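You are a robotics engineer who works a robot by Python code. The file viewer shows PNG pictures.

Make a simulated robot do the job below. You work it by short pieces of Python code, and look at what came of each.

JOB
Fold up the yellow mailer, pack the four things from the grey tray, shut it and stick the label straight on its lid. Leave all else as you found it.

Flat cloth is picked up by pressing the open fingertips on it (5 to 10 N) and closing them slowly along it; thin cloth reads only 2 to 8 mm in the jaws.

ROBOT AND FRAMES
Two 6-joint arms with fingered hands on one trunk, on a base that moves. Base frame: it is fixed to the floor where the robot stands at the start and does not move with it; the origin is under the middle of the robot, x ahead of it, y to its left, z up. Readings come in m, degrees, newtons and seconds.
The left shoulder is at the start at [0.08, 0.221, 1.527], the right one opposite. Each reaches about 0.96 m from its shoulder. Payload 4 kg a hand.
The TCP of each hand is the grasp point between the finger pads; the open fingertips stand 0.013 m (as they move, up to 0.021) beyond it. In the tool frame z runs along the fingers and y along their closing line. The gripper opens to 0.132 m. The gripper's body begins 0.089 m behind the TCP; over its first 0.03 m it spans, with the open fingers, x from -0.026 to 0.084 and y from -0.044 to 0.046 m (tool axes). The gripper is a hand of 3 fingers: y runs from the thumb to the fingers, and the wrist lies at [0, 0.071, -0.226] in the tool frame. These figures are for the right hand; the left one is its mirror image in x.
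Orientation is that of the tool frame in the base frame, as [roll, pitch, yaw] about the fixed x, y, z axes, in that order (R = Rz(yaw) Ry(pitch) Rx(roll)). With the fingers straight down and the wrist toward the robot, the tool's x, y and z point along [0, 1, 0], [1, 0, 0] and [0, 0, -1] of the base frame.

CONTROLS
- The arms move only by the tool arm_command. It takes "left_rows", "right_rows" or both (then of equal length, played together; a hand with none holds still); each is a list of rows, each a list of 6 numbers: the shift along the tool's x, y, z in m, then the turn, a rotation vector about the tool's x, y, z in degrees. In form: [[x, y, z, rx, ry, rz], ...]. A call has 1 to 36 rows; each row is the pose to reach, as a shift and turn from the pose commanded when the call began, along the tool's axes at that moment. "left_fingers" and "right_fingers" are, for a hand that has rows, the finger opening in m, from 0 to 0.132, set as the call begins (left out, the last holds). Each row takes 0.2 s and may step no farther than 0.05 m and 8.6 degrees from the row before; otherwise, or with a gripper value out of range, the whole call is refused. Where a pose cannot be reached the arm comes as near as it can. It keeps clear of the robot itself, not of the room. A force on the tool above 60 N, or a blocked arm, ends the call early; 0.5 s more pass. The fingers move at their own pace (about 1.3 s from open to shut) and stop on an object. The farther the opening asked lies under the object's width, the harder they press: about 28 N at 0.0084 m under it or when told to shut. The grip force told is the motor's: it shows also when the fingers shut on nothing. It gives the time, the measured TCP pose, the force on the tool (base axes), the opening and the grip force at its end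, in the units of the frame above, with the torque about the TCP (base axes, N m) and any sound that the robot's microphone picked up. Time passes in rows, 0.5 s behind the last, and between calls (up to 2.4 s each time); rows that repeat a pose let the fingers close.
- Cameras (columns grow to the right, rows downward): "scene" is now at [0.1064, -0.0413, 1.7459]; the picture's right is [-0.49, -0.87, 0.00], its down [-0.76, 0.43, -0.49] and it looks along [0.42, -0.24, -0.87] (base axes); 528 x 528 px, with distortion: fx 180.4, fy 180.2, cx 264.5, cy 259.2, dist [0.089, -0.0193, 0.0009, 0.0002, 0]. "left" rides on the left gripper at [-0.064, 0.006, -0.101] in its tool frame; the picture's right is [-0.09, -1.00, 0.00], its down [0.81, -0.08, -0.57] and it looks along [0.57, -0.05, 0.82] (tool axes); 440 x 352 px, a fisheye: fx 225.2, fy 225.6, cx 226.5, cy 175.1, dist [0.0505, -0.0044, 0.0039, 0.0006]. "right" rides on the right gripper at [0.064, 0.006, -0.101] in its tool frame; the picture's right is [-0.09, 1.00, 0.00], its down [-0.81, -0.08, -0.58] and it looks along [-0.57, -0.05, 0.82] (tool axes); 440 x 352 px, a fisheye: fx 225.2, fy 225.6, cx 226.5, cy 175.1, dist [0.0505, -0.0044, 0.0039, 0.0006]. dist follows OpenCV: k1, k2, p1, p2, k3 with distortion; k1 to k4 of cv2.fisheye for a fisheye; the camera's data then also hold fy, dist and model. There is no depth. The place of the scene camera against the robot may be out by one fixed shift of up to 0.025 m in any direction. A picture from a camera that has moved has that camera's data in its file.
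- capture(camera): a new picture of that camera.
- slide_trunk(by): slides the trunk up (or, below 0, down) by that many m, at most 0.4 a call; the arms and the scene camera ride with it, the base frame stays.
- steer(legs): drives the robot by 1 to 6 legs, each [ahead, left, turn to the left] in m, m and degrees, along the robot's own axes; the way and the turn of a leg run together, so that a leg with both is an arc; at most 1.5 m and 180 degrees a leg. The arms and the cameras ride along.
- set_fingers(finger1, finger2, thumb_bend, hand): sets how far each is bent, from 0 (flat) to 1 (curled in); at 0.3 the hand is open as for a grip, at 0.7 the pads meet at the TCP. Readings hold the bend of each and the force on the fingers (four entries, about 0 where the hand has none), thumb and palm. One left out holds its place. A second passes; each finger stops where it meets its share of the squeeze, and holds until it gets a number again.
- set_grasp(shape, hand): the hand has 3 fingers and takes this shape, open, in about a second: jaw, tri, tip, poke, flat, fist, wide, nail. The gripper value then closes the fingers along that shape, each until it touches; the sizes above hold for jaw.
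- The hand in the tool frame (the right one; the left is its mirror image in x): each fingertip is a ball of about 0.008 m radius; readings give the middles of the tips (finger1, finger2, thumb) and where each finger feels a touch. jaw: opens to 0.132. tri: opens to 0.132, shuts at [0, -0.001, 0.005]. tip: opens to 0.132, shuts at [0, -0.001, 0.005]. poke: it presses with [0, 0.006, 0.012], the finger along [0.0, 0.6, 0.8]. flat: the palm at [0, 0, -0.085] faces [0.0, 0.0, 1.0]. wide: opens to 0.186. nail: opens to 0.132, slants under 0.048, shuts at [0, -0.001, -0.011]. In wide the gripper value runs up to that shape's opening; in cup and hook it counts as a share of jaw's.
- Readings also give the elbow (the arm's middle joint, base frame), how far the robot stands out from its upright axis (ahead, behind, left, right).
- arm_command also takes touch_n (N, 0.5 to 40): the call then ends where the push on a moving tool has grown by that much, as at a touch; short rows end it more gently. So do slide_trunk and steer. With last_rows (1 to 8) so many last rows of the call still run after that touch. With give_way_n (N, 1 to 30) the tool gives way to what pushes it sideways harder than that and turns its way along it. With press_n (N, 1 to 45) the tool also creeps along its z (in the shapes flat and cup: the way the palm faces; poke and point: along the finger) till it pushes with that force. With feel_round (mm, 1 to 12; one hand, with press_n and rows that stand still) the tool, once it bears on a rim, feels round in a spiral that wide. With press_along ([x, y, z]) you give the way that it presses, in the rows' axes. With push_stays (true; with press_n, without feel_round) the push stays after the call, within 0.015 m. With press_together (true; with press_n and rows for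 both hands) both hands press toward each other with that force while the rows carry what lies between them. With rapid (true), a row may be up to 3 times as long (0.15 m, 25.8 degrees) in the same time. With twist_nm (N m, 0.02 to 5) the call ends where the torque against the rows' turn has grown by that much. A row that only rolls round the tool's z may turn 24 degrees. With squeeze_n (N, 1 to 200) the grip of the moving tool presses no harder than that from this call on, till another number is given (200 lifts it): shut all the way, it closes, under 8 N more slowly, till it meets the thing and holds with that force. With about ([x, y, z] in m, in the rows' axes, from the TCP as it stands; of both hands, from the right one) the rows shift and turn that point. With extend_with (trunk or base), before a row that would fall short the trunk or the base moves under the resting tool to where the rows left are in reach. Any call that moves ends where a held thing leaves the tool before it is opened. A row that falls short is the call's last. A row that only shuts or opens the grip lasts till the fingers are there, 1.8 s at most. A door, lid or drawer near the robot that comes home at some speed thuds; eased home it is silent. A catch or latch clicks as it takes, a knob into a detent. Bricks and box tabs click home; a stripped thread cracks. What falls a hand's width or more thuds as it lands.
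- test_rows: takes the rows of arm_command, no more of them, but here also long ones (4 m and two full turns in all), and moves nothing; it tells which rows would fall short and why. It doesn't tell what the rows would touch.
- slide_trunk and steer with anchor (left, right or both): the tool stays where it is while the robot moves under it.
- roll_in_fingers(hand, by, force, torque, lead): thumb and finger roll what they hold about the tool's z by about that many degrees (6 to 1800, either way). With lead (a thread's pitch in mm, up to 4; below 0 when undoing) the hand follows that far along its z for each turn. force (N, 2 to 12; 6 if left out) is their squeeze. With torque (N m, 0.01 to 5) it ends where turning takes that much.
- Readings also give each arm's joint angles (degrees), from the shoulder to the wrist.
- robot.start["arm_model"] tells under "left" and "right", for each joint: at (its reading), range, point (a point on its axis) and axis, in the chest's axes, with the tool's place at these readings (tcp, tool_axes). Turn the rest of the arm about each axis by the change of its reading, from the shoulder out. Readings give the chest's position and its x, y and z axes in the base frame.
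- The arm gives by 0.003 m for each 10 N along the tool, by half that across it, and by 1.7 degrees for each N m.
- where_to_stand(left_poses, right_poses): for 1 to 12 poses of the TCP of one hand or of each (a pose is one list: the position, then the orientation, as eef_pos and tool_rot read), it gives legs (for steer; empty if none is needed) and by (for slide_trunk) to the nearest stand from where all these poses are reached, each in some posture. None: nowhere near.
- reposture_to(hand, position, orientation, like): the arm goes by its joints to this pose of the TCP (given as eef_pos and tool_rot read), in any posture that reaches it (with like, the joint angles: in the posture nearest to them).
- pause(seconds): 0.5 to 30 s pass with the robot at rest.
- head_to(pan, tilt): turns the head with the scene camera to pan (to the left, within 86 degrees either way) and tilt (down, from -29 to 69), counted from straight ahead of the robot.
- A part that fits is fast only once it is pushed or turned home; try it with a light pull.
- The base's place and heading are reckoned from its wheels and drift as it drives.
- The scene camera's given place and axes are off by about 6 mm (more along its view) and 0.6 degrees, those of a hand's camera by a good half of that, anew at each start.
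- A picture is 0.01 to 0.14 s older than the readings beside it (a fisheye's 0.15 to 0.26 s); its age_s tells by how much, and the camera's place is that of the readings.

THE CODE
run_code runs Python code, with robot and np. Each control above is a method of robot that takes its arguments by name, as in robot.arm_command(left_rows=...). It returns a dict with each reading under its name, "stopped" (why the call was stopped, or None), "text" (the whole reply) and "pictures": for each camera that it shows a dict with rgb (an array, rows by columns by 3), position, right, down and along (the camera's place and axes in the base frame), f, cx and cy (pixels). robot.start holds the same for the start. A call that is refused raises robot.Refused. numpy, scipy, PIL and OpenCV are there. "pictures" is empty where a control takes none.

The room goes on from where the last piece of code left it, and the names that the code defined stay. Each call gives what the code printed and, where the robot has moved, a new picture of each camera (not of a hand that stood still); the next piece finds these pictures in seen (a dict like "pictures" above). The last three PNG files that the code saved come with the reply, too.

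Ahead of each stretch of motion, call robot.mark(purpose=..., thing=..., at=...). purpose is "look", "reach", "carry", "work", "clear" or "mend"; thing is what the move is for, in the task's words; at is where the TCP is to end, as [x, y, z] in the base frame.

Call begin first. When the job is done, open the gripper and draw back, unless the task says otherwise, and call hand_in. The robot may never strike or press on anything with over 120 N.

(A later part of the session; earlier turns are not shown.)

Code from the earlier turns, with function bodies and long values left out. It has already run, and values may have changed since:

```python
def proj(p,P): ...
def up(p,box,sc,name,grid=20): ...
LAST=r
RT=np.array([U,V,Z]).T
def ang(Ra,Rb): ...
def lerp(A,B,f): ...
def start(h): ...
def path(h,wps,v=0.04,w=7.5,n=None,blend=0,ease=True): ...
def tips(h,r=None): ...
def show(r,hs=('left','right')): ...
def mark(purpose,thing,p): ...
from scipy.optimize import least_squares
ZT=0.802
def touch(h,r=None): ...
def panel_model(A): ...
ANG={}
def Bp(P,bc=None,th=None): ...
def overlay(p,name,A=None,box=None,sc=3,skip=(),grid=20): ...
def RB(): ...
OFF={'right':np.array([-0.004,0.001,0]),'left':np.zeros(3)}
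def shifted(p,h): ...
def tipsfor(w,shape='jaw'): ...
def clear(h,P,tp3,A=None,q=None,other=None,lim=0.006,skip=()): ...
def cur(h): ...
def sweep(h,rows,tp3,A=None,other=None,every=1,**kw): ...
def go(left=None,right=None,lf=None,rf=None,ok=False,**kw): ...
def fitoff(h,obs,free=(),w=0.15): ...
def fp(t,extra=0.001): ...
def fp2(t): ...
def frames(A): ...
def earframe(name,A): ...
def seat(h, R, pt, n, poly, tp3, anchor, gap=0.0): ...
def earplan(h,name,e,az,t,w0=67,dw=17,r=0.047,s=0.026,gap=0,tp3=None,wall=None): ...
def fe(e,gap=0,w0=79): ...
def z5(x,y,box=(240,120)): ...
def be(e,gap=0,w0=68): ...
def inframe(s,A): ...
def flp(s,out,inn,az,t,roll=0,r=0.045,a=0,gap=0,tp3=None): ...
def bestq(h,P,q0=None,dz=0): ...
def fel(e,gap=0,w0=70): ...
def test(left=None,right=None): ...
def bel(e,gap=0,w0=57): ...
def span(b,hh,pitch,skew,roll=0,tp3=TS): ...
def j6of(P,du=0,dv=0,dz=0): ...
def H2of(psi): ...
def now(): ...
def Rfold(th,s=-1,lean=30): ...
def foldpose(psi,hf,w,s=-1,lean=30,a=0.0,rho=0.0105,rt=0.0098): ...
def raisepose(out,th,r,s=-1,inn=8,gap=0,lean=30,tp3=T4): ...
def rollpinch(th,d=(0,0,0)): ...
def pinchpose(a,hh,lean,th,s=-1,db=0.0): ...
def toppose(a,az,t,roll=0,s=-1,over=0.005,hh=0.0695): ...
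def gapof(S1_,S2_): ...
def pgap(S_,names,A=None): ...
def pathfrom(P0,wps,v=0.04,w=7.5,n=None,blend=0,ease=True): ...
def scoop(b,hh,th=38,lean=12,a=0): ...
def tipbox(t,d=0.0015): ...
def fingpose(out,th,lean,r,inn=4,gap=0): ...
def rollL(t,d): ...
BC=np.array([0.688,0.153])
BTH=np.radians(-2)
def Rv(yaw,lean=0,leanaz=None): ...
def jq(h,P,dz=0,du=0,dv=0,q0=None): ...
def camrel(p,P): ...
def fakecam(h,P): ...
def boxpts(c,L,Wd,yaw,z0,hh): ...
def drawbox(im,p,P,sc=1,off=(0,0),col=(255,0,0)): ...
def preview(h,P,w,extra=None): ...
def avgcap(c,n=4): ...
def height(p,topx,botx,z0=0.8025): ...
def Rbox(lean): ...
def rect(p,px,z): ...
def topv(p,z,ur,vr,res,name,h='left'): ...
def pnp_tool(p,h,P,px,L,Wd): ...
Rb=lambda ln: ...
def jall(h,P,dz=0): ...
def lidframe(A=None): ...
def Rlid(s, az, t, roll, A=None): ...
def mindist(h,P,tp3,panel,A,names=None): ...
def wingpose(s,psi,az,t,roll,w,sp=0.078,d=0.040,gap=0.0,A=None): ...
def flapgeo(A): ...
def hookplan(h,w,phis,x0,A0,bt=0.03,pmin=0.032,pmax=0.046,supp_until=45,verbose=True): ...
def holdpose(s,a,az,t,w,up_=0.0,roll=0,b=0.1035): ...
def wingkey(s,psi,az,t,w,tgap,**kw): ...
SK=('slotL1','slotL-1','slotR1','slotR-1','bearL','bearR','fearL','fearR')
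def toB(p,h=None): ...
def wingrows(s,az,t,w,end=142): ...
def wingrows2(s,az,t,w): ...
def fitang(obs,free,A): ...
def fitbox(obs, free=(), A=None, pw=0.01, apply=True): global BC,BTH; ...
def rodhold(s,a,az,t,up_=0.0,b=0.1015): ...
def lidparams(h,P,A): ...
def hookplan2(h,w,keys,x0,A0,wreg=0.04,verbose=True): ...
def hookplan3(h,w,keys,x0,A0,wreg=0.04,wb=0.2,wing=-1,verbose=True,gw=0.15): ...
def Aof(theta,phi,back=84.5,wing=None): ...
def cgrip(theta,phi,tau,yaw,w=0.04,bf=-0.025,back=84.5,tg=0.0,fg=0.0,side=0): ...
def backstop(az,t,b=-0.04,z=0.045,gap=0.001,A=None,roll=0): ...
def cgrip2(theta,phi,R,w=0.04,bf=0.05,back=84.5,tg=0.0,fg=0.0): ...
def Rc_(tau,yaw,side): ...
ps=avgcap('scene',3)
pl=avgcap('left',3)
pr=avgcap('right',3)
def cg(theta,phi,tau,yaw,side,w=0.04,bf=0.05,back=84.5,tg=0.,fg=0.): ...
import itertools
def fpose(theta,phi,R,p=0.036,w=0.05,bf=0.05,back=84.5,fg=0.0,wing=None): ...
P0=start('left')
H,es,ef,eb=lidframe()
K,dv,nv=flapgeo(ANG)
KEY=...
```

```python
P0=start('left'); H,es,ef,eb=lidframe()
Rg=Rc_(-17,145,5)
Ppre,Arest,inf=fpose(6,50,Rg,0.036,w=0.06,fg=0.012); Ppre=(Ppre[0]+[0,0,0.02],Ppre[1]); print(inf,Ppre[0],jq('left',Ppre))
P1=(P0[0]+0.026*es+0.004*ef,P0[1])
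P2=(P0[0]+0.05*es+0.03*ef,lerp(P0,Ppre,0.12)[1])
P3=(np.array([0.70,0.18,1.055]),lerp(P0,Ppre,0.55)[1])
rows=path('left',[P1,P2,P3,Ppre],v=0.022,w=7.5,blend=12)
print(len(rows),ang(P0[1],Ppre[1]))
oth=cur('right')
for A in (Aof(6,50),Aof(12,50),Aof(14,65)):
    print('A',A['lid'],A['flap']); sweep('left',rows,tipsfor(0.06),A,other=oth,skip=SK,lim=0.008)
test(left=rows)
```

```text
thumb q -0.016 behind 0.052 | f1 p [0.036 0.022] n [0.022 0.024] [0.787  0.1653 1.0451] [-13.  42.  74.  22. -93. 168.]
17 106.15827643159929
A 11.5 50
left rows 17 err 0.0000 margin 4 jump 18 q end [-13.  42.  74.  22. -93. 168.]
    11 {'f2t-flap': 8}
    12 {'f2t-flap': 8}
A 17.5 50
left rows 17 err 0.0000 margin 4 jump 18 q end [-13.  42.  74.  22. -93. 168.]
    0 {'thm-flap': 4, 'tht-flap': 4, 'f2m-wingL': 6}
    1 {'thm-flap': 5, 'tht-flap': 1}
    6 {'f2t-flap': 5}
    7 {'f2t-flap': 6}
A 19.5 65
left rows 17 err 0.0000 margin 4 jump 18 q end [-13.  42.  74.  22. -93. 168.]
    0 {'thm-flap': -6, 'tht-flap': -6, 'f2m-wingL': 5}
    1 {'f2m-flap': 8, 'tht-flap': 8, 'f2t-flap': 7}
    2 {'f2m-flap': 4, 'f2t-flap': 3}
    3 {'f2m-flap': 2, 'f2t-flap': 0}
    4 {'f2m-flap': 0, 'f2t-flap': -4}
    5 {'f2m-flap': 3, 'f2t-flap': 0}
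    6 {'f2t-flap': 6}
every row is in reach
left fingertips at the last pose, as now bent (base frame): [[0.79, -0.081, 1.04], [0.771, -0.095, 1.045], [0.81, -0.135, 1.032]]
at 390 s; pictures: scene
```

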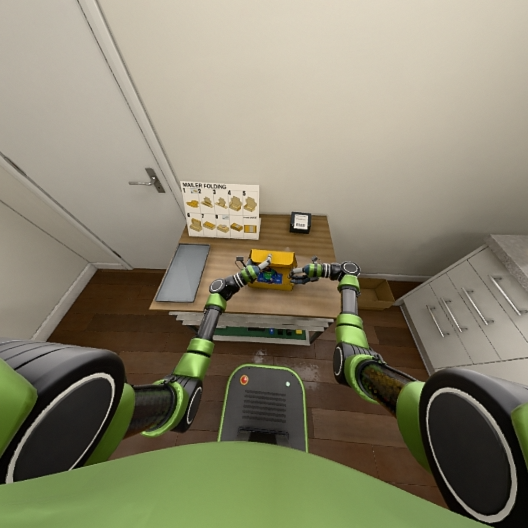

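```python
Rg=Rc_(-16,144,5)
Ppre,Arest,inf=fpose(7,50,Rg,0.036,w=0.06,fg=0.012); Ppre=(Ppre[0]+[0,0,0.02],Ppre[1])
P1=(P0[0]+0.024*es+0.010*ef,P0[1])
P2=(P0[0]+0.045*es+0.048*ef,lerp(P0,Ppre,0.14)[1])
P3=(np.array([0.695,0.18,1.062]),lerp(P0,Ppre,0.55)[1])
rows=path('left',[P1,P2,P3,Ppre],v=0.024,w=7.5,blend=12)
for A in (Aof(6,50),Aof(14,62)):
    print('A',A['lid'],A['flap']); sweep('left',rows,tipsfor(0.06),A,other=oth,skip=SK,lim=0.008)
mark('reach','mailer lid and tuck flap',Ppre[0])
r=go(left=rows,lf=0.06)
show('right')
```

```text
A 11.5 50
left rows 16 err 0.0000 margin 5 jump 20 q end [-13.  41.  76.  22. -93. 167.]
A 19.5 62
left rows 16 err 0.0000 margin 5 jump 20 q end [-13.  41.  76.  22. -93. 167.]
    0 {'thm-flap': -10, 'tht-flap': -9, 'f2m-wingL': 6}
    1 {'tht-flap': 5}
    5 {'f2t-flap': 8}
t 393.8 stopped: None
  > left joints allow a turn about the tool's z of: [70.0, 0.0]
  left p [0.7827 0.1618 1.0425] z [-0.28 -0.06 -0.96] y [-0.76  0.63  0.18] F [-0.6  1.2  2.5] w 0.0615 ff [2.9, 0.0, 0.0, 0.1, 0.0, 0.1] q [-13.  41.  76.  22. -93. 167.]
     tips [[0.7577, 0.1963, 1.0422], [0.7458, 0.1768, 1.0474], [0.8107, 0.1372, 1.0308]]
Traceback (most recent call last):
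  File "code307", line 11, in <module>
    show('right')
    ~~~~^^^^^^^^^
  File "code11", line 64, in show
    print('t',r['clock'],'stopped:',r['stopped'])
              ~^^^^^^^^^
TypeError: string indices must be integers, not 'str'
at 394 s; pictures: scene, left
```

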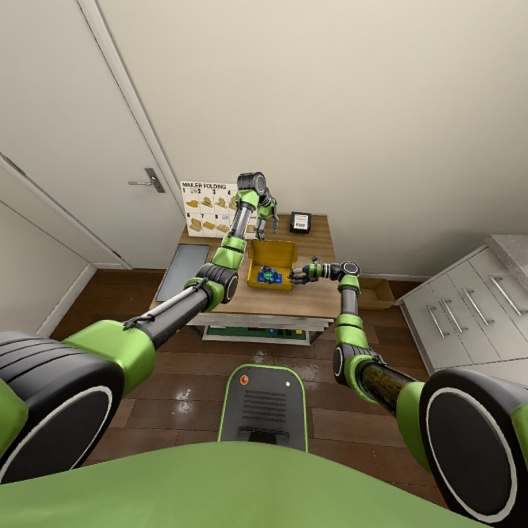

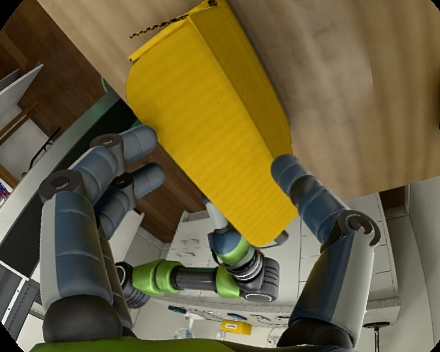

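```python
show(LAST); print(touch('left'))
ps=avgcap('scene',3); pl=avgcap('left',4); pr=avgcap('right',4)
A=Aof(7,45); 
overlay(ps,'s.png',A,box=(200,170,360,320),sc=6,skip=SK)
overlay(pl,'l.png',A,sc=2.5,skip=SK)
overlay(pr,'r.png',A,sc=2.3,skip=SK)
```

```text
t 393.8 stopped: None
  > left joints allow a turn about the tool's z of: [70.0, 0.0]
  left p [0.7827 0.1618 1.0425] z [-0.28 -0.06 -0.96] y [-0.76  0.63  0.18] F [-0.6  1.2  2.5] w 0.0615 ff [2.9, 0.0, 0.0, 0.1, 0.0, 0.1] q [-13.  41.  76.  22. -93. 167.]
     tips [[0.7577, 0.1963, 1.0422], [0.7458, 0.1768, 1.0474], [0.8107, 0.1372, 1.0308]]
  right p [0.6595 0.0475 0.8851] z [ 0.09  0.73 -0.68] y [-0.07 -0.68 -0.73] F [-1.4  0.  25.1] w 0.0059 ff [11.0, 14.3, 0.0, 0.0, 0.0, 0.0] q [ 11.  10.  76.  87. -96.  86.]
     tips [[0.6701, 0.0416, 0.874], [0.6469, 0.0458, 0.8742], [0.6602, 0.0584, 0.8905]]
[([0.7578, 0.1959, 1.0348], [-0.0135, 0.0388, 0.0123]), None, None]
at 394 s; pictures: s.png, l.png, r.png
```

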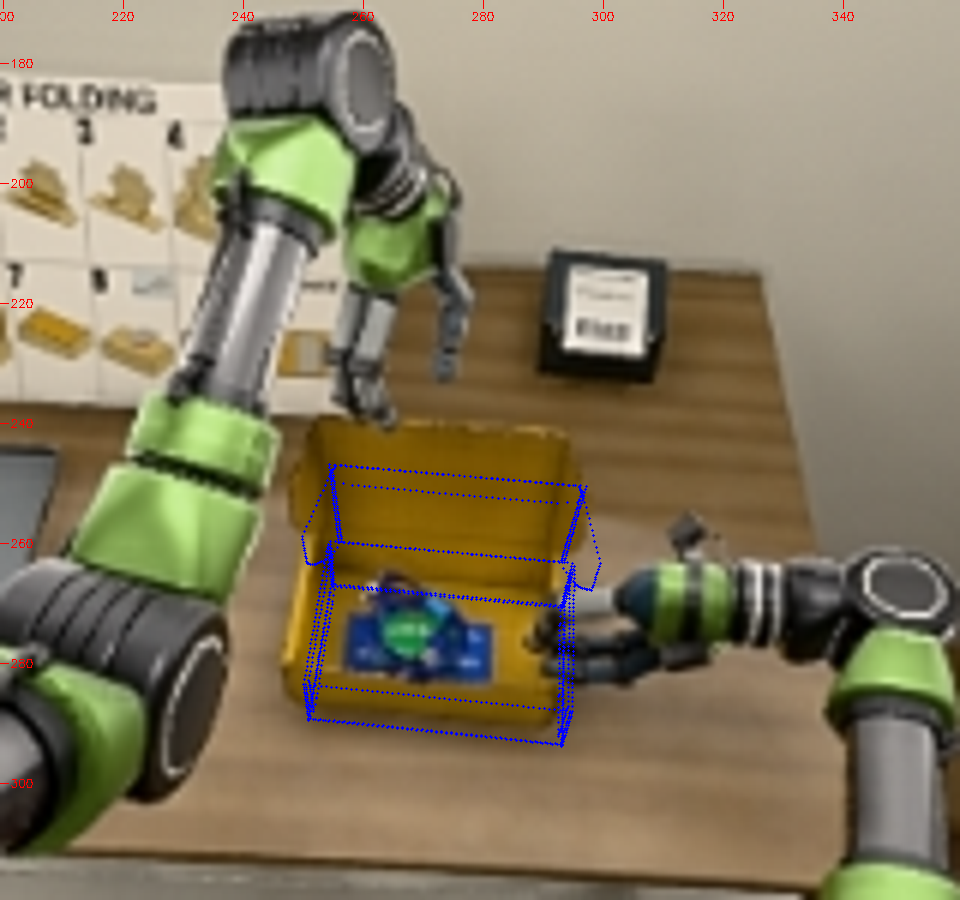

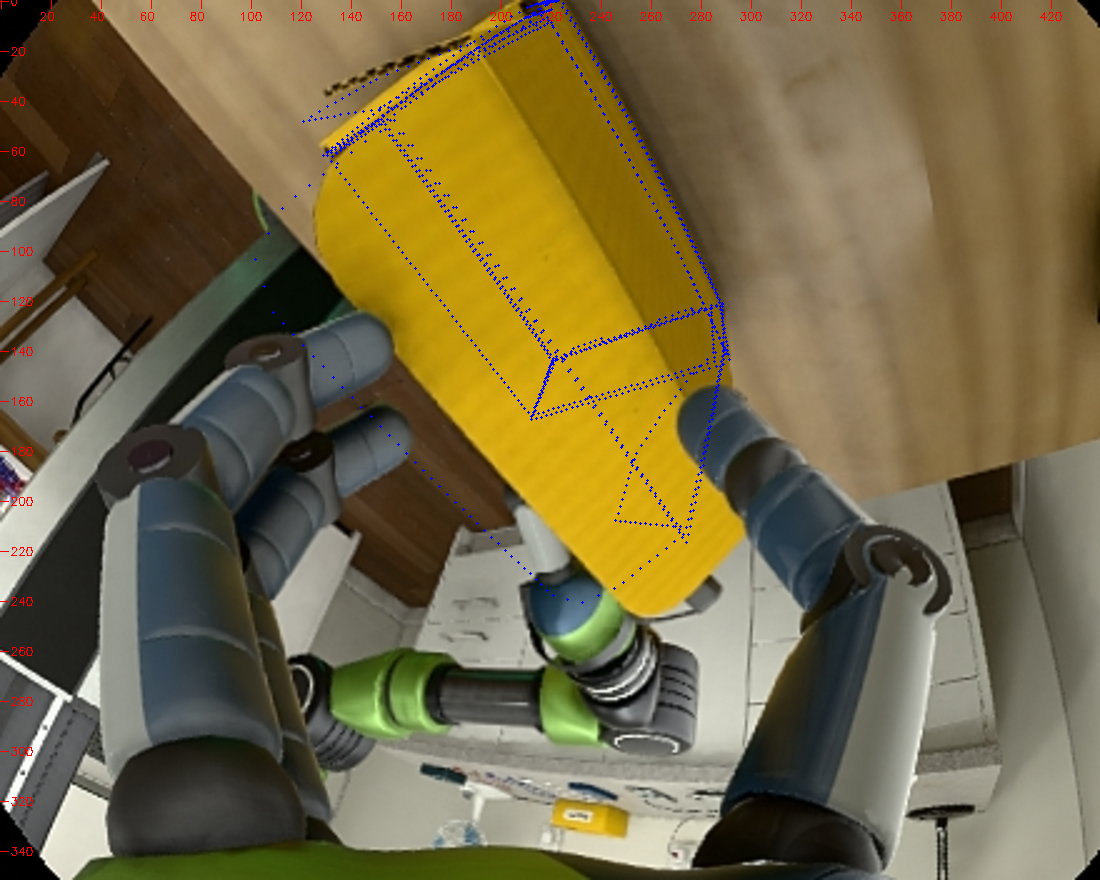

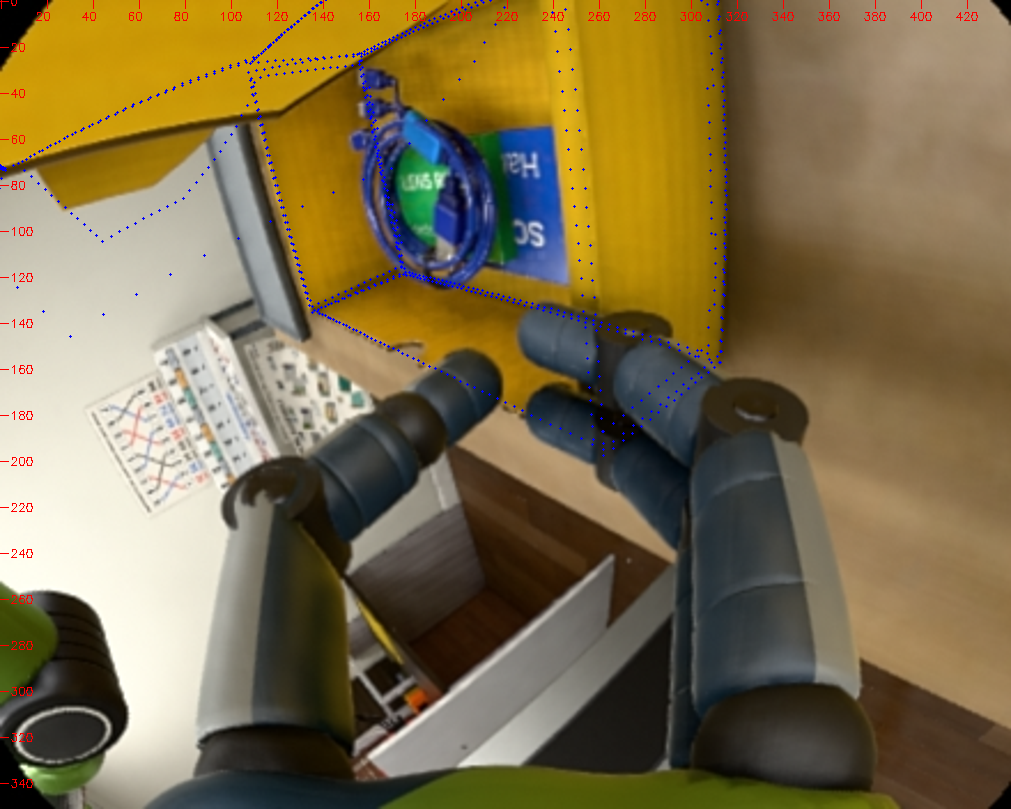

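```python
def fitlines(obs,free,A,pw=0.002,off=0.0):
    # obs: (pic,hand,panel,(i,j),[pixels]) pixels lie on the edge i-j
    A=dict(A); x0=[A[k] for k in free]
    def f(x):
        a=dict(A); a.update(dict(zip(free,x))); M=panel_model(a); out=[]
        for p,h,n,(i,j),pxs in obs:
            Q=proj(p,(Bp(np.linspace(M[n][i],M[n][j],200))+(OFF[h] if h else 0))@RT.T)
            for px in pxs:
                d=np.linalg.norm(Q-px,axis=1); k=min(max(d.argmin(),1),198); t=Q[k+1]-Q[k-1]; t/=np.linalg.norm(t); e=np.array(px)-Q[k]; out.append(t[0]*e[1]-t[1]*e[0])
        return np.r_[out,pw*(x-x0)]
    o=least_squares(f,x0,diff_step=1e-3); A.update({k:round(float(v),1) for k,v in zip(free,o.x)}); print({k:A[k] for k in free},o.fun.round(1)); return A
obs=[(pl,'left','flap',(0,1),[(195,27),(220,68),(250,118),(270,152)]),(pl,'left','flap',(4,5),[(140,118),(180,168),(220,213)]),(pl,'left','lid',(0,1),[(250,40),(270,80),(285,115)])]
A1=fitlines(obs,['back','lid','flap'],Aof(0,45))
overlay(pl,'l.png',A1,sc=2.5,skip=SK)
H,es,ef,eb=lidframe(A1); K,dv,nv=flapgeo(A1)
print('theta',A1['back']+A1['lid']-90)
print('tips (p,n,b)',((tips('left')-K-OFF['left'])@np.array([dv,nv,eb]).T).round(4))
print('touch',((np.array(touch('left')[0][0])-K-OFF['left'])@np.array([dv,nv,eb]).T).round(4))
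```

```text
{'back': 75.2, 'lid': 13.4, 'flap': 45.8} [-1.8 -0.7 -0.7 -1.3 -0.3 -2.8 -3.1 -1.4 -0.5  1.1 -0.   0.   0. ]
theta -1.3999999999999915
tips (p,n,b) [[0.0623 0.0094 0.0578]
 [0.0736 0.0053 0.0378]
 [0.0149 0.0416 0.0018]]
touch [0.0569 0.0043 0.0575]
at 394 s; pictures: l.png
```

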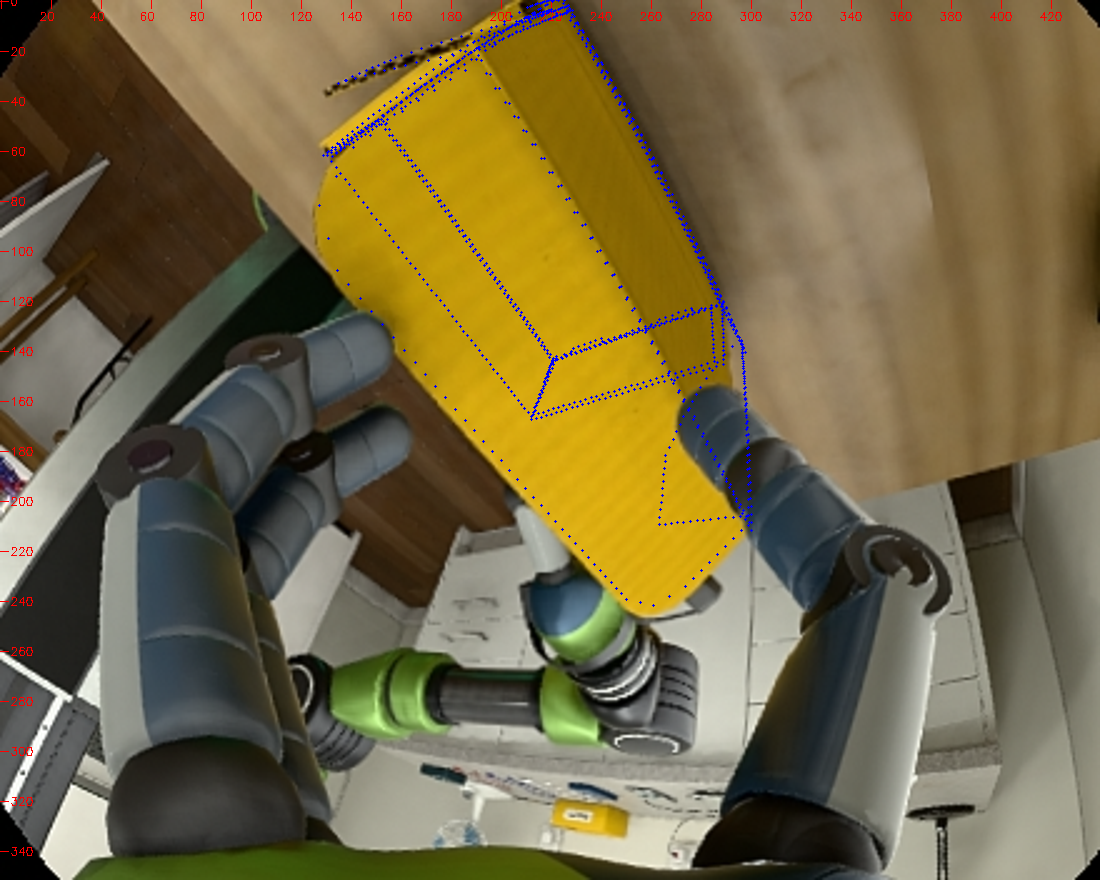

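```python
up(pr,(0,0,220,140),5,'r.png')
up(pl,(110,0,320,130),5,'l.png')
```

```text
at 394 s; pictures: r.png, l.png
```

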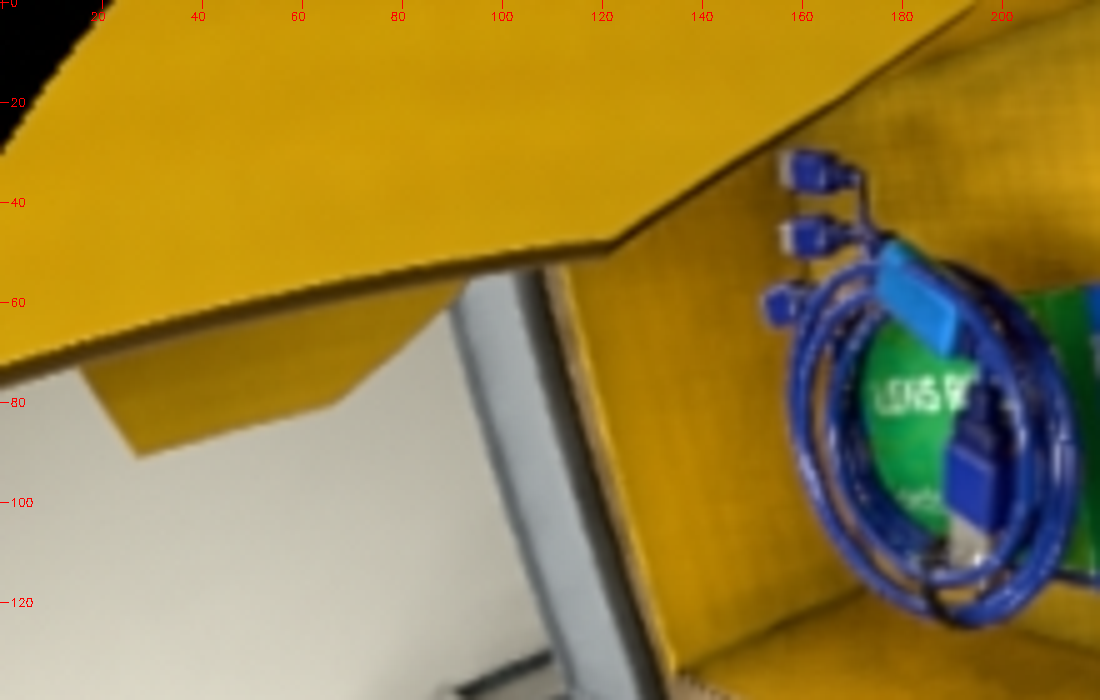

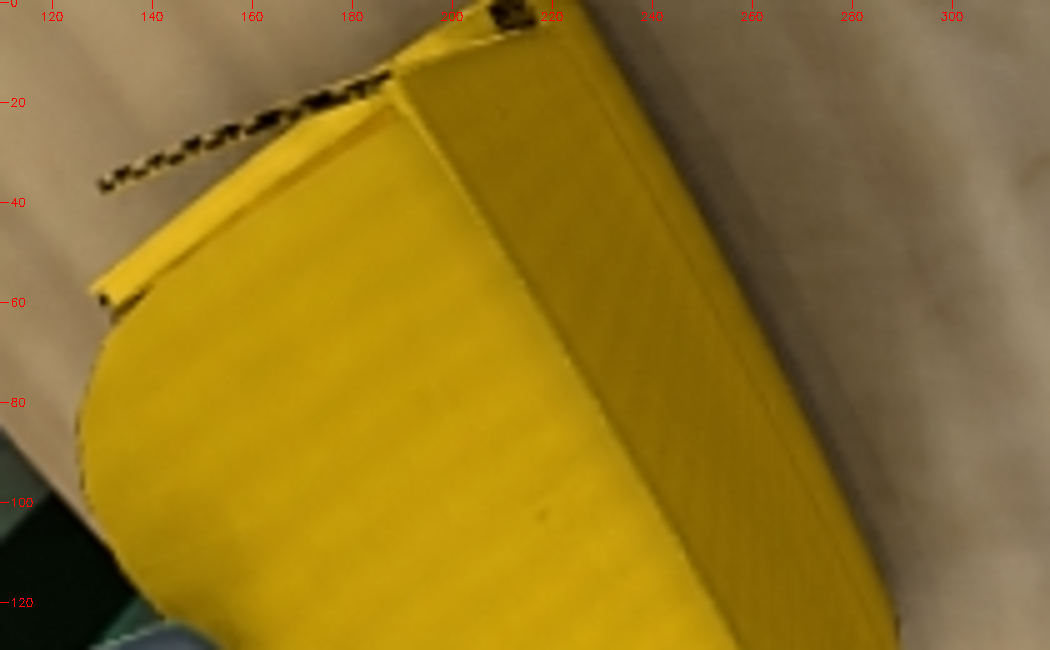

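```python
def fitall(pts,lines,free,A,pw=0.002,box=False,pb=0.05,apply=False):
    global BC,BTH
    A=dict(A); nb=3 if box else 0; x0=np.r_[[A[k] for k in free],np.zeros(nb)]
    def f(x):
        a=dict(A); a.update(dict(zip(free,x))); M=panel_model(a); out=[]
        bc,bt=(BC+x[-3:-1]*1e-3,BTH+np.radians(x[-1])) if box else (BC,BTH)
        pj=lambda p,h,P: proj(p,(Bp(P,bc,bt)+(OFF[h] if h else 0))@RT.T)
        for p,h,n,i,px in pts:
            P=np.array(i,float) if n is None else (M[n][list(i)].mean(0) if isinstance(i,tuple) else M[n][i])
            out+=list(pj(p,h,P)[0]-px)
        for p,h,n,(i,j),pxs in lines:
            Q=pj(p,h,np.linspace(*( (np.array(i,float),np.array(j,float)) if n is None else (M[n][i],M[n][j])),200))
            for px in pxs:
                d=np.linalg.norm(Q-px,axis=1); k=min(max(d.argmin(),1),198); t=Q[k+1]-Q[k-1]; t/=np.linalg.norm(t); e=np.array(px)-Q[k]; out.append(t[0]*e[1]-t[1]*e[0])
        return np.r_[out,pw*(x-x0)[:len(free)],pb*x[len(free):]]
    o=least_squares(lambda y:f(y-100+x0),np.full(len(x0),100.),diff_step=1e-4); x=o.x-100+x0
    A.update({k:round(float(v),1) for k,v in zip(free,x)}); print({k:A[k] for k in free},'theta %.1f'%(A['back']+A['lid']-90),'box',x[len(free):].round(2),'res',o.fun[:len(o.fun)-len(x0)].round(1).tolist())
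    if box and apply: BC=BC+x[-3:-1]*1e-3; BTH+=np.radians(x[-1])
    return A
pts=[(pr,'right','wingL',6,(27,90.5)),(pr,'right','wingL',5,(66.5,80)),(pr,'right','wingR',5,(121.5,49.5)),(pl,'left','wingL',6,(129.5,37))]
lines=[(pl,'left','flap',(0,1),[(190,21),(223,71),(246,109),(257,128)]),(pl,'left','flap',(4,5),[(140,120),(180,170),(220,214)]),(pr,'right','wingR',(5,6),[(60,60),(20,70)])]
A1=fitall(pts,lines,['back','lid','flap','wingL','wingR'],Aof(0,45))
A2=fitall(pts,lines,['lid','flap','wingL','wingR'],Aof(0,45,83))
for A_ in (A1,A2):
    H,es,ef,eb=lidframe(A_); K,dv,nv=flapgeo(A_)
    print('K',K.round(4),'tips (p,n,b)',((tips('left')-K-OFF['left'])@np.array([dv,nv,eb]).T).round(4))
overlay(pl,'l.png',A1,sc=2.5,skip=SK)
```

```text
{'back': 84.0, 'lid': 0.6, 'flap': 51.7, 'wingL': 70.8, 'wingR': 76.3} theta -5.4 box [] res [-0.0, -0.7, -0.6, -1.0, -4.0, -0.8, -0.5, 0.6, -2.4, -3.0, -2.9, -2.9, 0.2, -2.4, -2.4, -1.0, -0.8]
{'lid': 2.0, 'flap': 51.2, 'wingL': 71.0, 'wingR': 77.7} theta -5.0 box [] res [0.3, -0.9, -0.3, -1.5, -3.9, -1.3, 0.0, 0.5, -2.4, -3.0, -2.9, -2.8, 0.2, -2.5, -2.4, -1.0, -0.5]
K [0.7906 0.1365 0.9908] tips (p,n,b) [[0.0606 0.011  0.0578]
 [0.072  0.0073 0.0378]
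 [0.0121 0.0416 0.0018]]
K [0.7909 0.1365 0.9908] tips (p,n,b) [[0.0608 0.0108 0.0578]
 [0.0722 0.0071 0.0378]
 [0.0124 0.0415 0.0018]]
at 394 s; pictures: l.png
```

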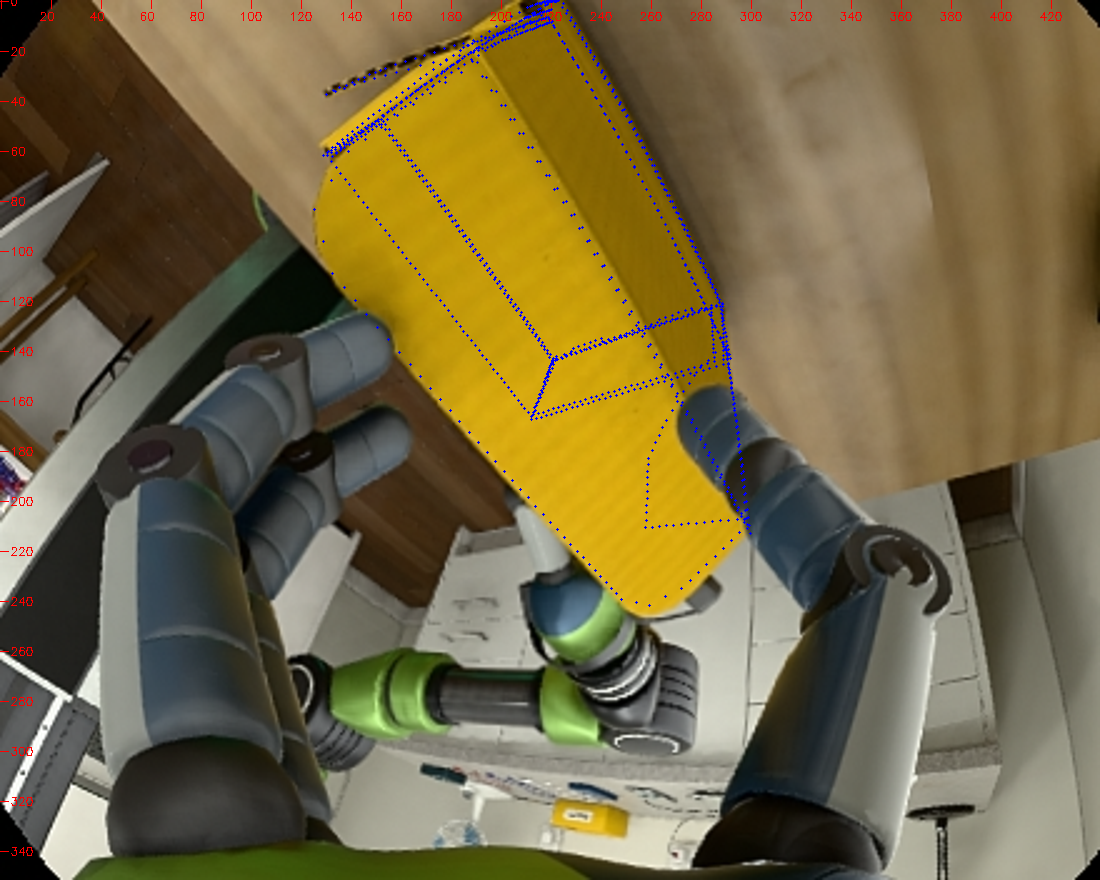

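```python
p,R=start('left')
tgt=(p+[0.004,0,0.012],R)
mark('mend','tuck flap',tgt[0])
r=go(left=path('left',[tgt],v=0.006))
```

```text
t 395.2 stopped: None
  > left joints allow a turn about the tool's z of: [70.0, 0.0]
  left p [0.7882 0.1629 1.0538] z [-0.29 -0.06 -0.96] y [-0.76  0.63  0.18] F [0.4 0.4 1. ] w 0.0598 ff [0.0, 0.1, 0.1, 0.0, 0.0, 0.1] q [-13.  42.  75.  22. -94. 167.]
     tips [[0.7655, 0.1951, 1.053], [0.7514, 0.178, 1.0587], [0.8162, 0.1383, 1.0421]]
at 395 s; pictures: scene, left
```

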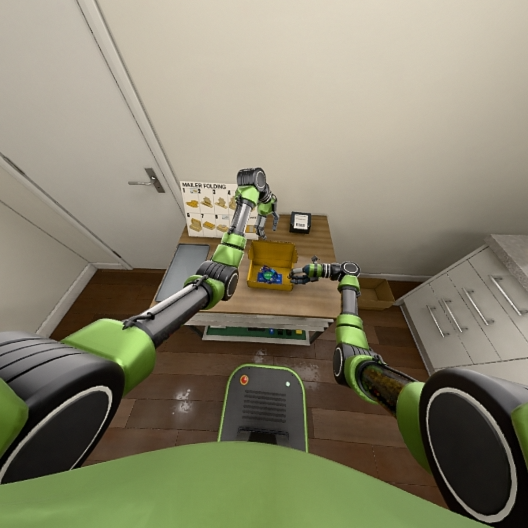

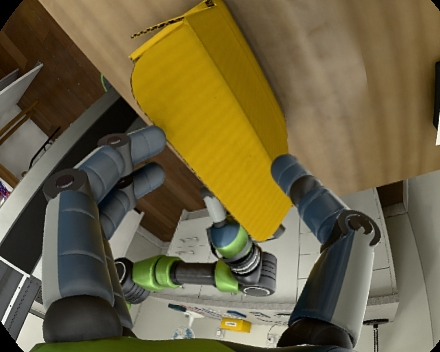

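```python
pl=avgcap('left',4); pr=avgcap('right',4)
A=Aof(3,45,84)
overlay(pl,'l.png',A,sc=2.5,skip=SK)
overlay(pr,'r.png',A,box=(0,0,220,140),sc=5,skip=SK)
```

```text
at 395 s; pictures: l.png, r.png
```

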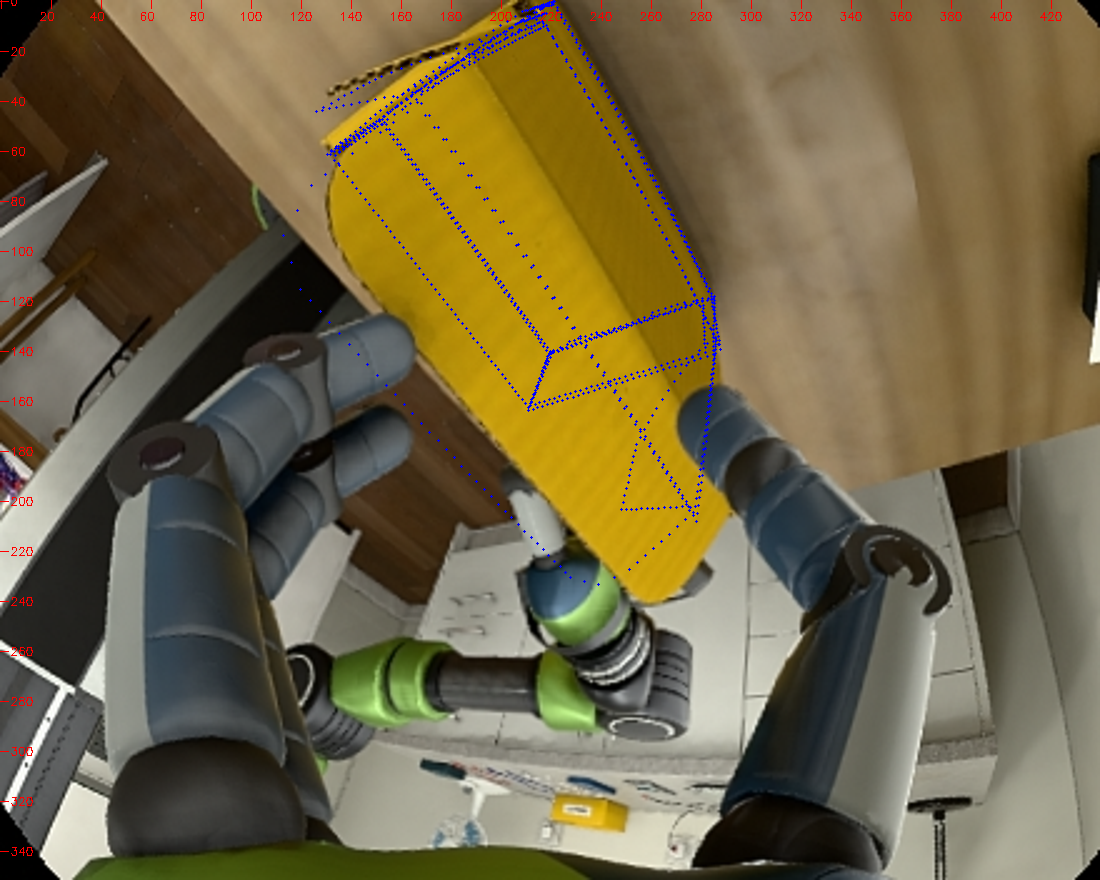

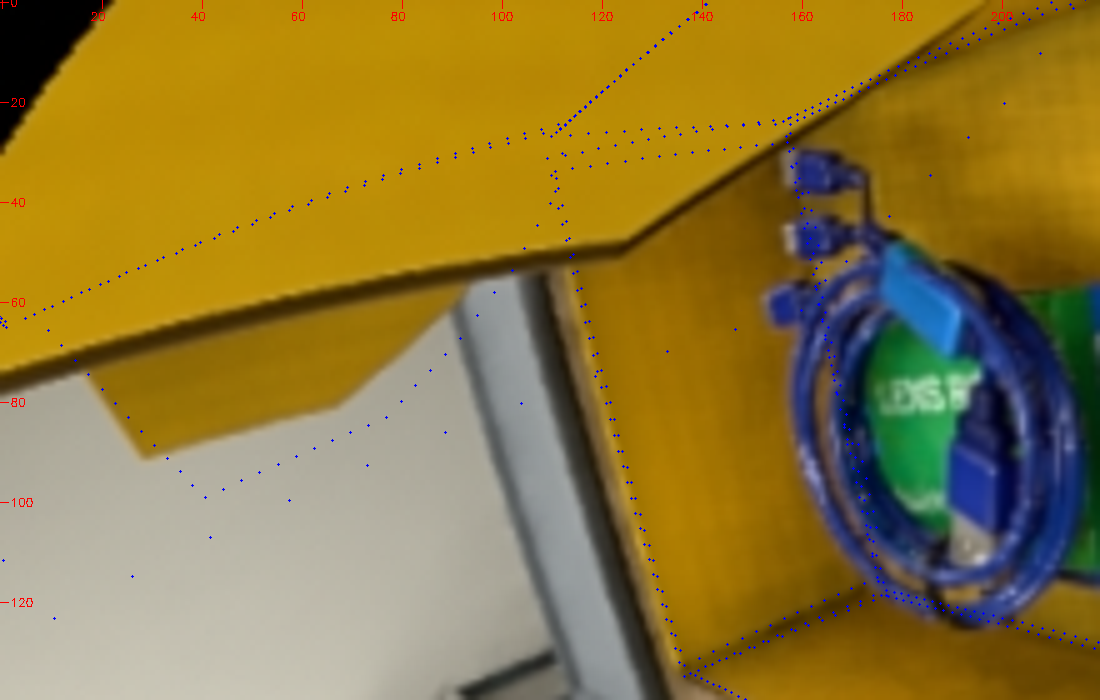

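```python
pts=[(pr,'right','wingL',6,(28.5,91)),(pr,'right','wingL',5,(67.5,80.5)),(pr,'right','wingR',5,(124,50)),(pl,'left','wingL',6,(130.5,37.5))]
lines=[(pl,'left','flap',(0,1),[(192,27),(220,69),(246,111),(264,145)]),(pl,'left','flap',(4,5),[(140,108),(184,162),(226,210)]),(pr,'right','wingR',(5,6),[(60,61),(20,71)])]
A1=fitall(pts,lines,['back','lid','flap','wingL','wingR'],Aof(0,45))
H,es,ef,eb=lidframe(A1); K,dv,nv=flapgeo(A1)
print('K',K.round(4),'tips (p,n,b)',((tips('left')-K-OFF['left'])@np.array([dv,nv,eb]).T).round(4))
overlay(pl,'l.png',A1,sc=2.5,skip=SK)
ANG.update(A1)
```

```text
{'back': 86.0, 'lid': -2.4, 'flap': 59.6, 'wingL': 70.1, 'wingR': 74.1} theta -6.4 box [] res [-0.2, -1.1, -0.5, -0.6, -3.0, 0.3, 0.4, 0.3, -2.0, -2.6, -2.8, -1.3, 0.4, -1.0, -1.1, -0.9, -1.4]
K [0.7907 0.1365 0.9908] tips (p,n,b) [[0.0591 0.0316 0.0571]
 [0.073  0.0283 0.0392]
 [0.0095 0.0551 0.0032]]
at 395 s; pictures: l.png
```

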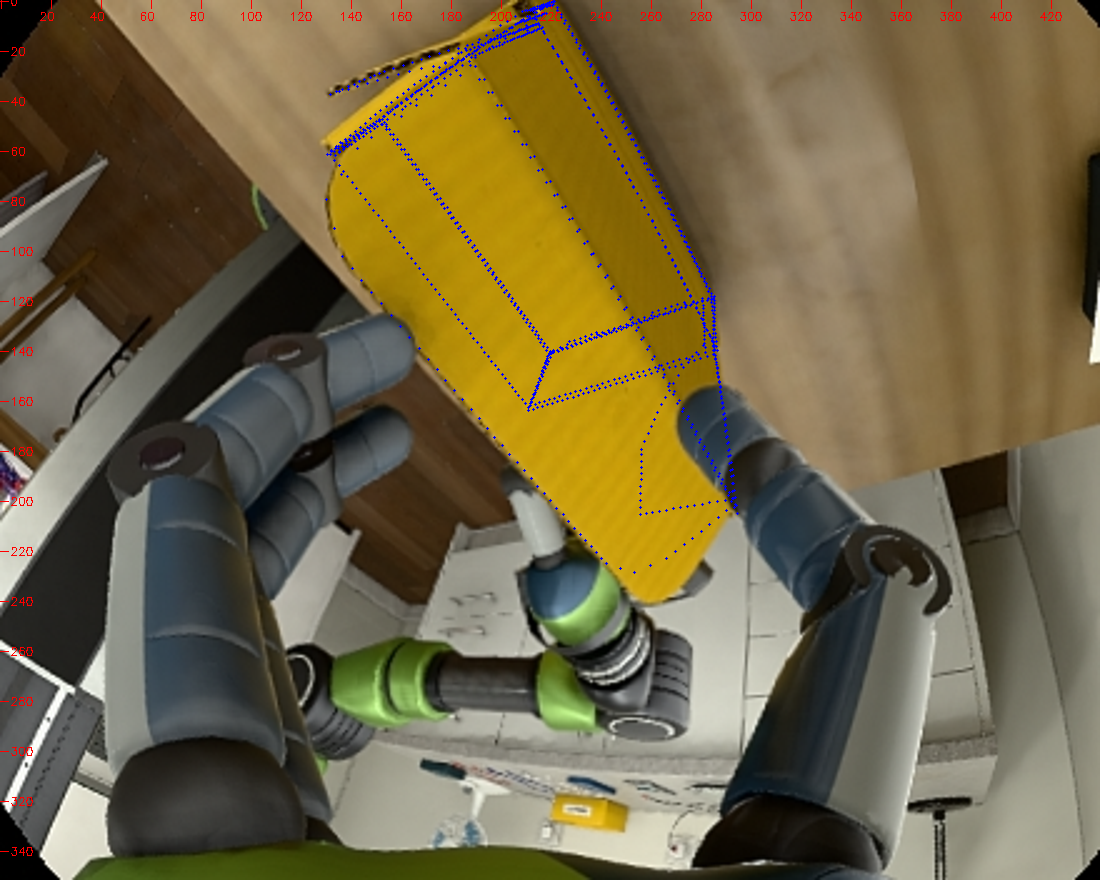

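```python
lines2=lines+[(pl,'left','flap',(1,2),[(285,215),(279,226)])]
A1=fitall(pts,lines2,['back','lid','flap','wingL','wingR'],dict(A1,flap=30))
H,es,ef,eb=lidframe(A1); K,dv,nv=flapgeo(A1)
print('K',K.round(4),'tips (p,n,b)',((tips('left')-K-OFF['left'])@np.array([dv,nv,eb]).T).round(4))
overlay(pl,'l.png',A1,sc=2.5,skip=SK)
ANG.update(A1)
```

```text
{'back': 85.8, 'lid': -2.3, 'flap': 41.7, 'wingL': 70.2, 'wingR': 74.5} theta -6.5 box [] res [-0.2, -1.2, -0.5, -0.7, -3.3, 0.3, 0.5, 0.3, -2.4, -2.9, -3.1, -1.6, -0.3, -1.6, -1.6, -0.9, -1.5, -0.5, -2.4]
K [0.7911 0.1365 0.9908] tips (p,n,b) [[0.0663 0.0115 0.0571]
 [0.0785 0.004  0.0392]
 [0.0263 0.0492 0.0032]]
at 395 s; pictures: l.png
```

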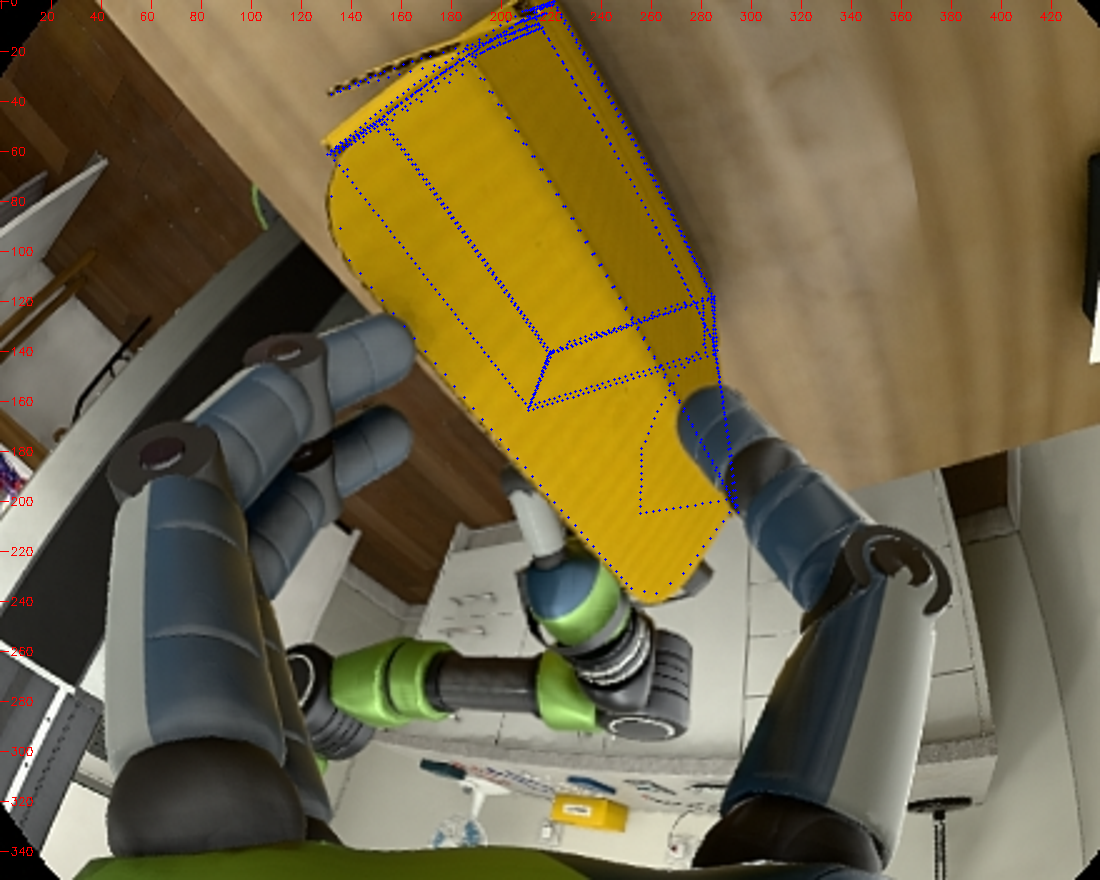

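```python
def fpose(theta,phi,R,p=0.036,w=0.05,bf=0.05,back=84.5,fg=0.0,wing=None):
    A=Aof(theta,phi,back,wing); H,es,ef,eb=lidframe(A); K,dv,nv=flapgeo(A); K=K+OFF['left']
    R=RB()@R; t3=tipsfor(w)@R.T; i=np.argmin(t3[:2]@nv)
    M=np.array([dv,nv,eb]); rhs=np.array([K@dv+p-t3[1]@dv, K@nv+0.0098+fg-t3[i]@nv, (K@eb+bf)-t3[:2].mean(0)@eb])
    pp=np.linalg.solve(M,rhs); T_=pp+t3-K
    return (pp,R),A,'thumb q %.3f behind %.3f | f%d p %s n %s'%(-(T_[2]@es),-(T_[2]@ef),i+1,(T_[:2]@dv).round(3),(T_[:2]@nv).round(3))
Ra=Rc_(-16,144,5)
keys=[(-6,40,0.050,0.008,Ra),(-6,41,0.034,0.002,Ra),(-1,48,0.033,0,Ra),(5,58,0.033,0,Ra),(10,70,0.033,0,Ra),(14,82,0.033,0,Rc_(-15,144,7)),(18,91,0.033,0,Rc_(-14,144,9))]
W=[]
for th,ph,p_,fg,R_ in keys:
    P,A,inf=fpose(th,ph,R_,p_,w=0.056,fg=fg); W.append(P); print(th,ph,inf,P[0].round(4),jq('left',P),clear('left',P,tipsfor(0.056),A,jq('left',P),other=cur('right'),skip=SK))
rows=path('left',W,v=0.011,blend=2); print(len(rows)); test(left=rows)
sweep('left',rows[:6],tipsfor(0.058),ANG,skip=SK,lim=0.008);
```

```text
-6 40 thumb q -0.051 behind 0.040 | f1 p [0.062 0.05 ] n [0.018 0.026] [0.8098 0.1647 1.0492] [-12.  45.  69.  22. -90. 165.] {}
-6 41 thumb q -0.035 behind 0.045 | f1 p [0.046 0.034] n [0.012 0.019] [0.8129 0.1645 1.0325] [-12.  45.  67.  22. -88. 164.] {'f1m-flap': 5, 'f1t-flap': 4}
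-1 48 thumb q -0.025 behind 0.037 | f1 p [0.046 0.033] n [0.01  0.015] [0.7914 0.1657 1.0274] [-13.  41.  73.  22. -90. 166.] {'f1m-flap': 4, 'f1t-flap': 2}
5 58 thumb q -0.013 behind 0.028 | f1 p [0.047 0.033] n [0.01  0.011] [0.7677 0.167  1.0183] [-13.  37.  79.  22. -92. 167.] {'f1m-flap': 5, 'f1t-flap': 2, 'f2t-flap': 3}
10 70 thumb q -0.003 behind 0.022 | f2 p [0.047 0.033] n [0.013 0.01 ] [0.7504 0.168  1.0076] [-13.  34.  83.  22. -92. 167.] {'f1t-flap': 5, 'f2t-flap': 2}
14 82 thumb q 0.004 behind 0.018 | f2 p [0.045 0.033] n [0.017 0.01 ] [0.7389 0.1689 0.9981] [-13.  30.  86.  23. -91. 167.] {'f2t-flap': 2}
18 91 thumb q 0.011 behind 0.016 | f2 p [0.043 0.033] n [0.02 0.01] [0.7301 0.1696 0.9893] [-12.  28.  89.  25. -89. 167.] {'f2t-flap': 2}
13
every row is in reach
left fingertips at the last pose, as now bent (base frame): [[0.733, -0.049, 0.986], [0.714, -0.06, 0.992], [0.764, -0.119, 0.982]]
left rows 6 err 0.0000 margin 5 jump 3 q end [-13.  41.  74.  22. -90. 166.]
    3 {'f1m-flap': 3, 'f1t-flap': 2}
    4 {'f1m-flap': -7, 'f1t-flap': -9, 'f2m-flap': 0, 'f2t-flap': -1}
    5 {'f1m-flap': -2, 'f1t-flap': 0, 'f2m-flap': -10, 'f2t-flap': -7}
at 395 s; pictures: scene
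```

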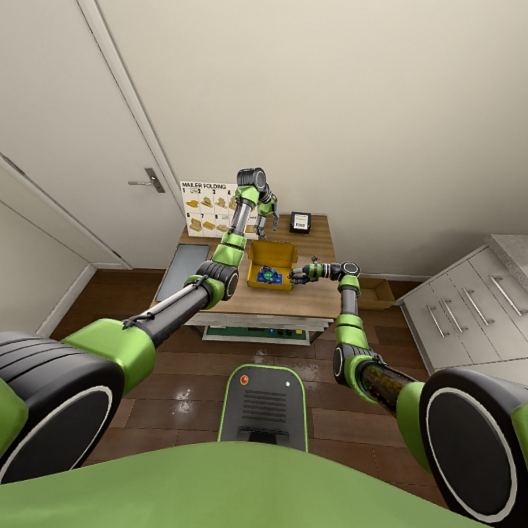

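```python
mark('work','mailer lid and tuck flap',W[-1][0])
r=go(left=rows,lf=0.056)
print(touch('left'))
```

```text
t 398.3 stopped: None
  > left joints allow a turn about the tool's z of: [70.0, 0.0]
  left p [0.7295 0.1696 0.9933] z [-0.25 -0.14 -0.96] y [-0.78  0.62  0.11] F [1.  1.  6.4] w 0.056 ff [6.0, 0.0, 0.0, 0.0, 0.0, 0.0] q [-12.  28.  89.  24. -89. 168.]
     tips [[0.7071, 0.2004, 0.989], [0.6936, 0.1826, 0.9958], [0.757, 0.146, 0.9856]]
[([0.7077, 0.2028, 0.9796], [-0.0165, 0.036, 0.0139]), None, None]
at 398 s; pictures: scene, left
```

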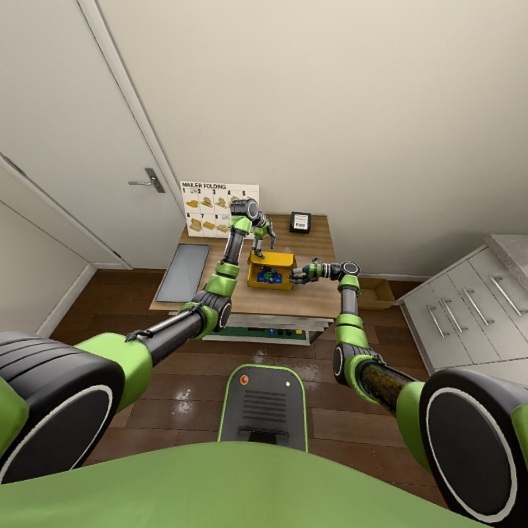

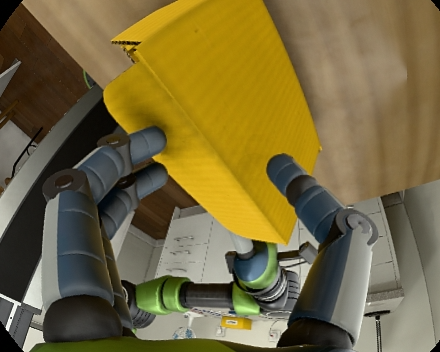

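```python
pl=avgcap('left',4); pr=avgcap('right',4)
A=Aof(18,91,85)
overlay(pl,'l.png',A,sc=2.5,skip=SK)
overlay(pr,'r.png',A,sc=2.3,skip=SK)
```

```text
at 398 s; pictures: l.png, r.png
```

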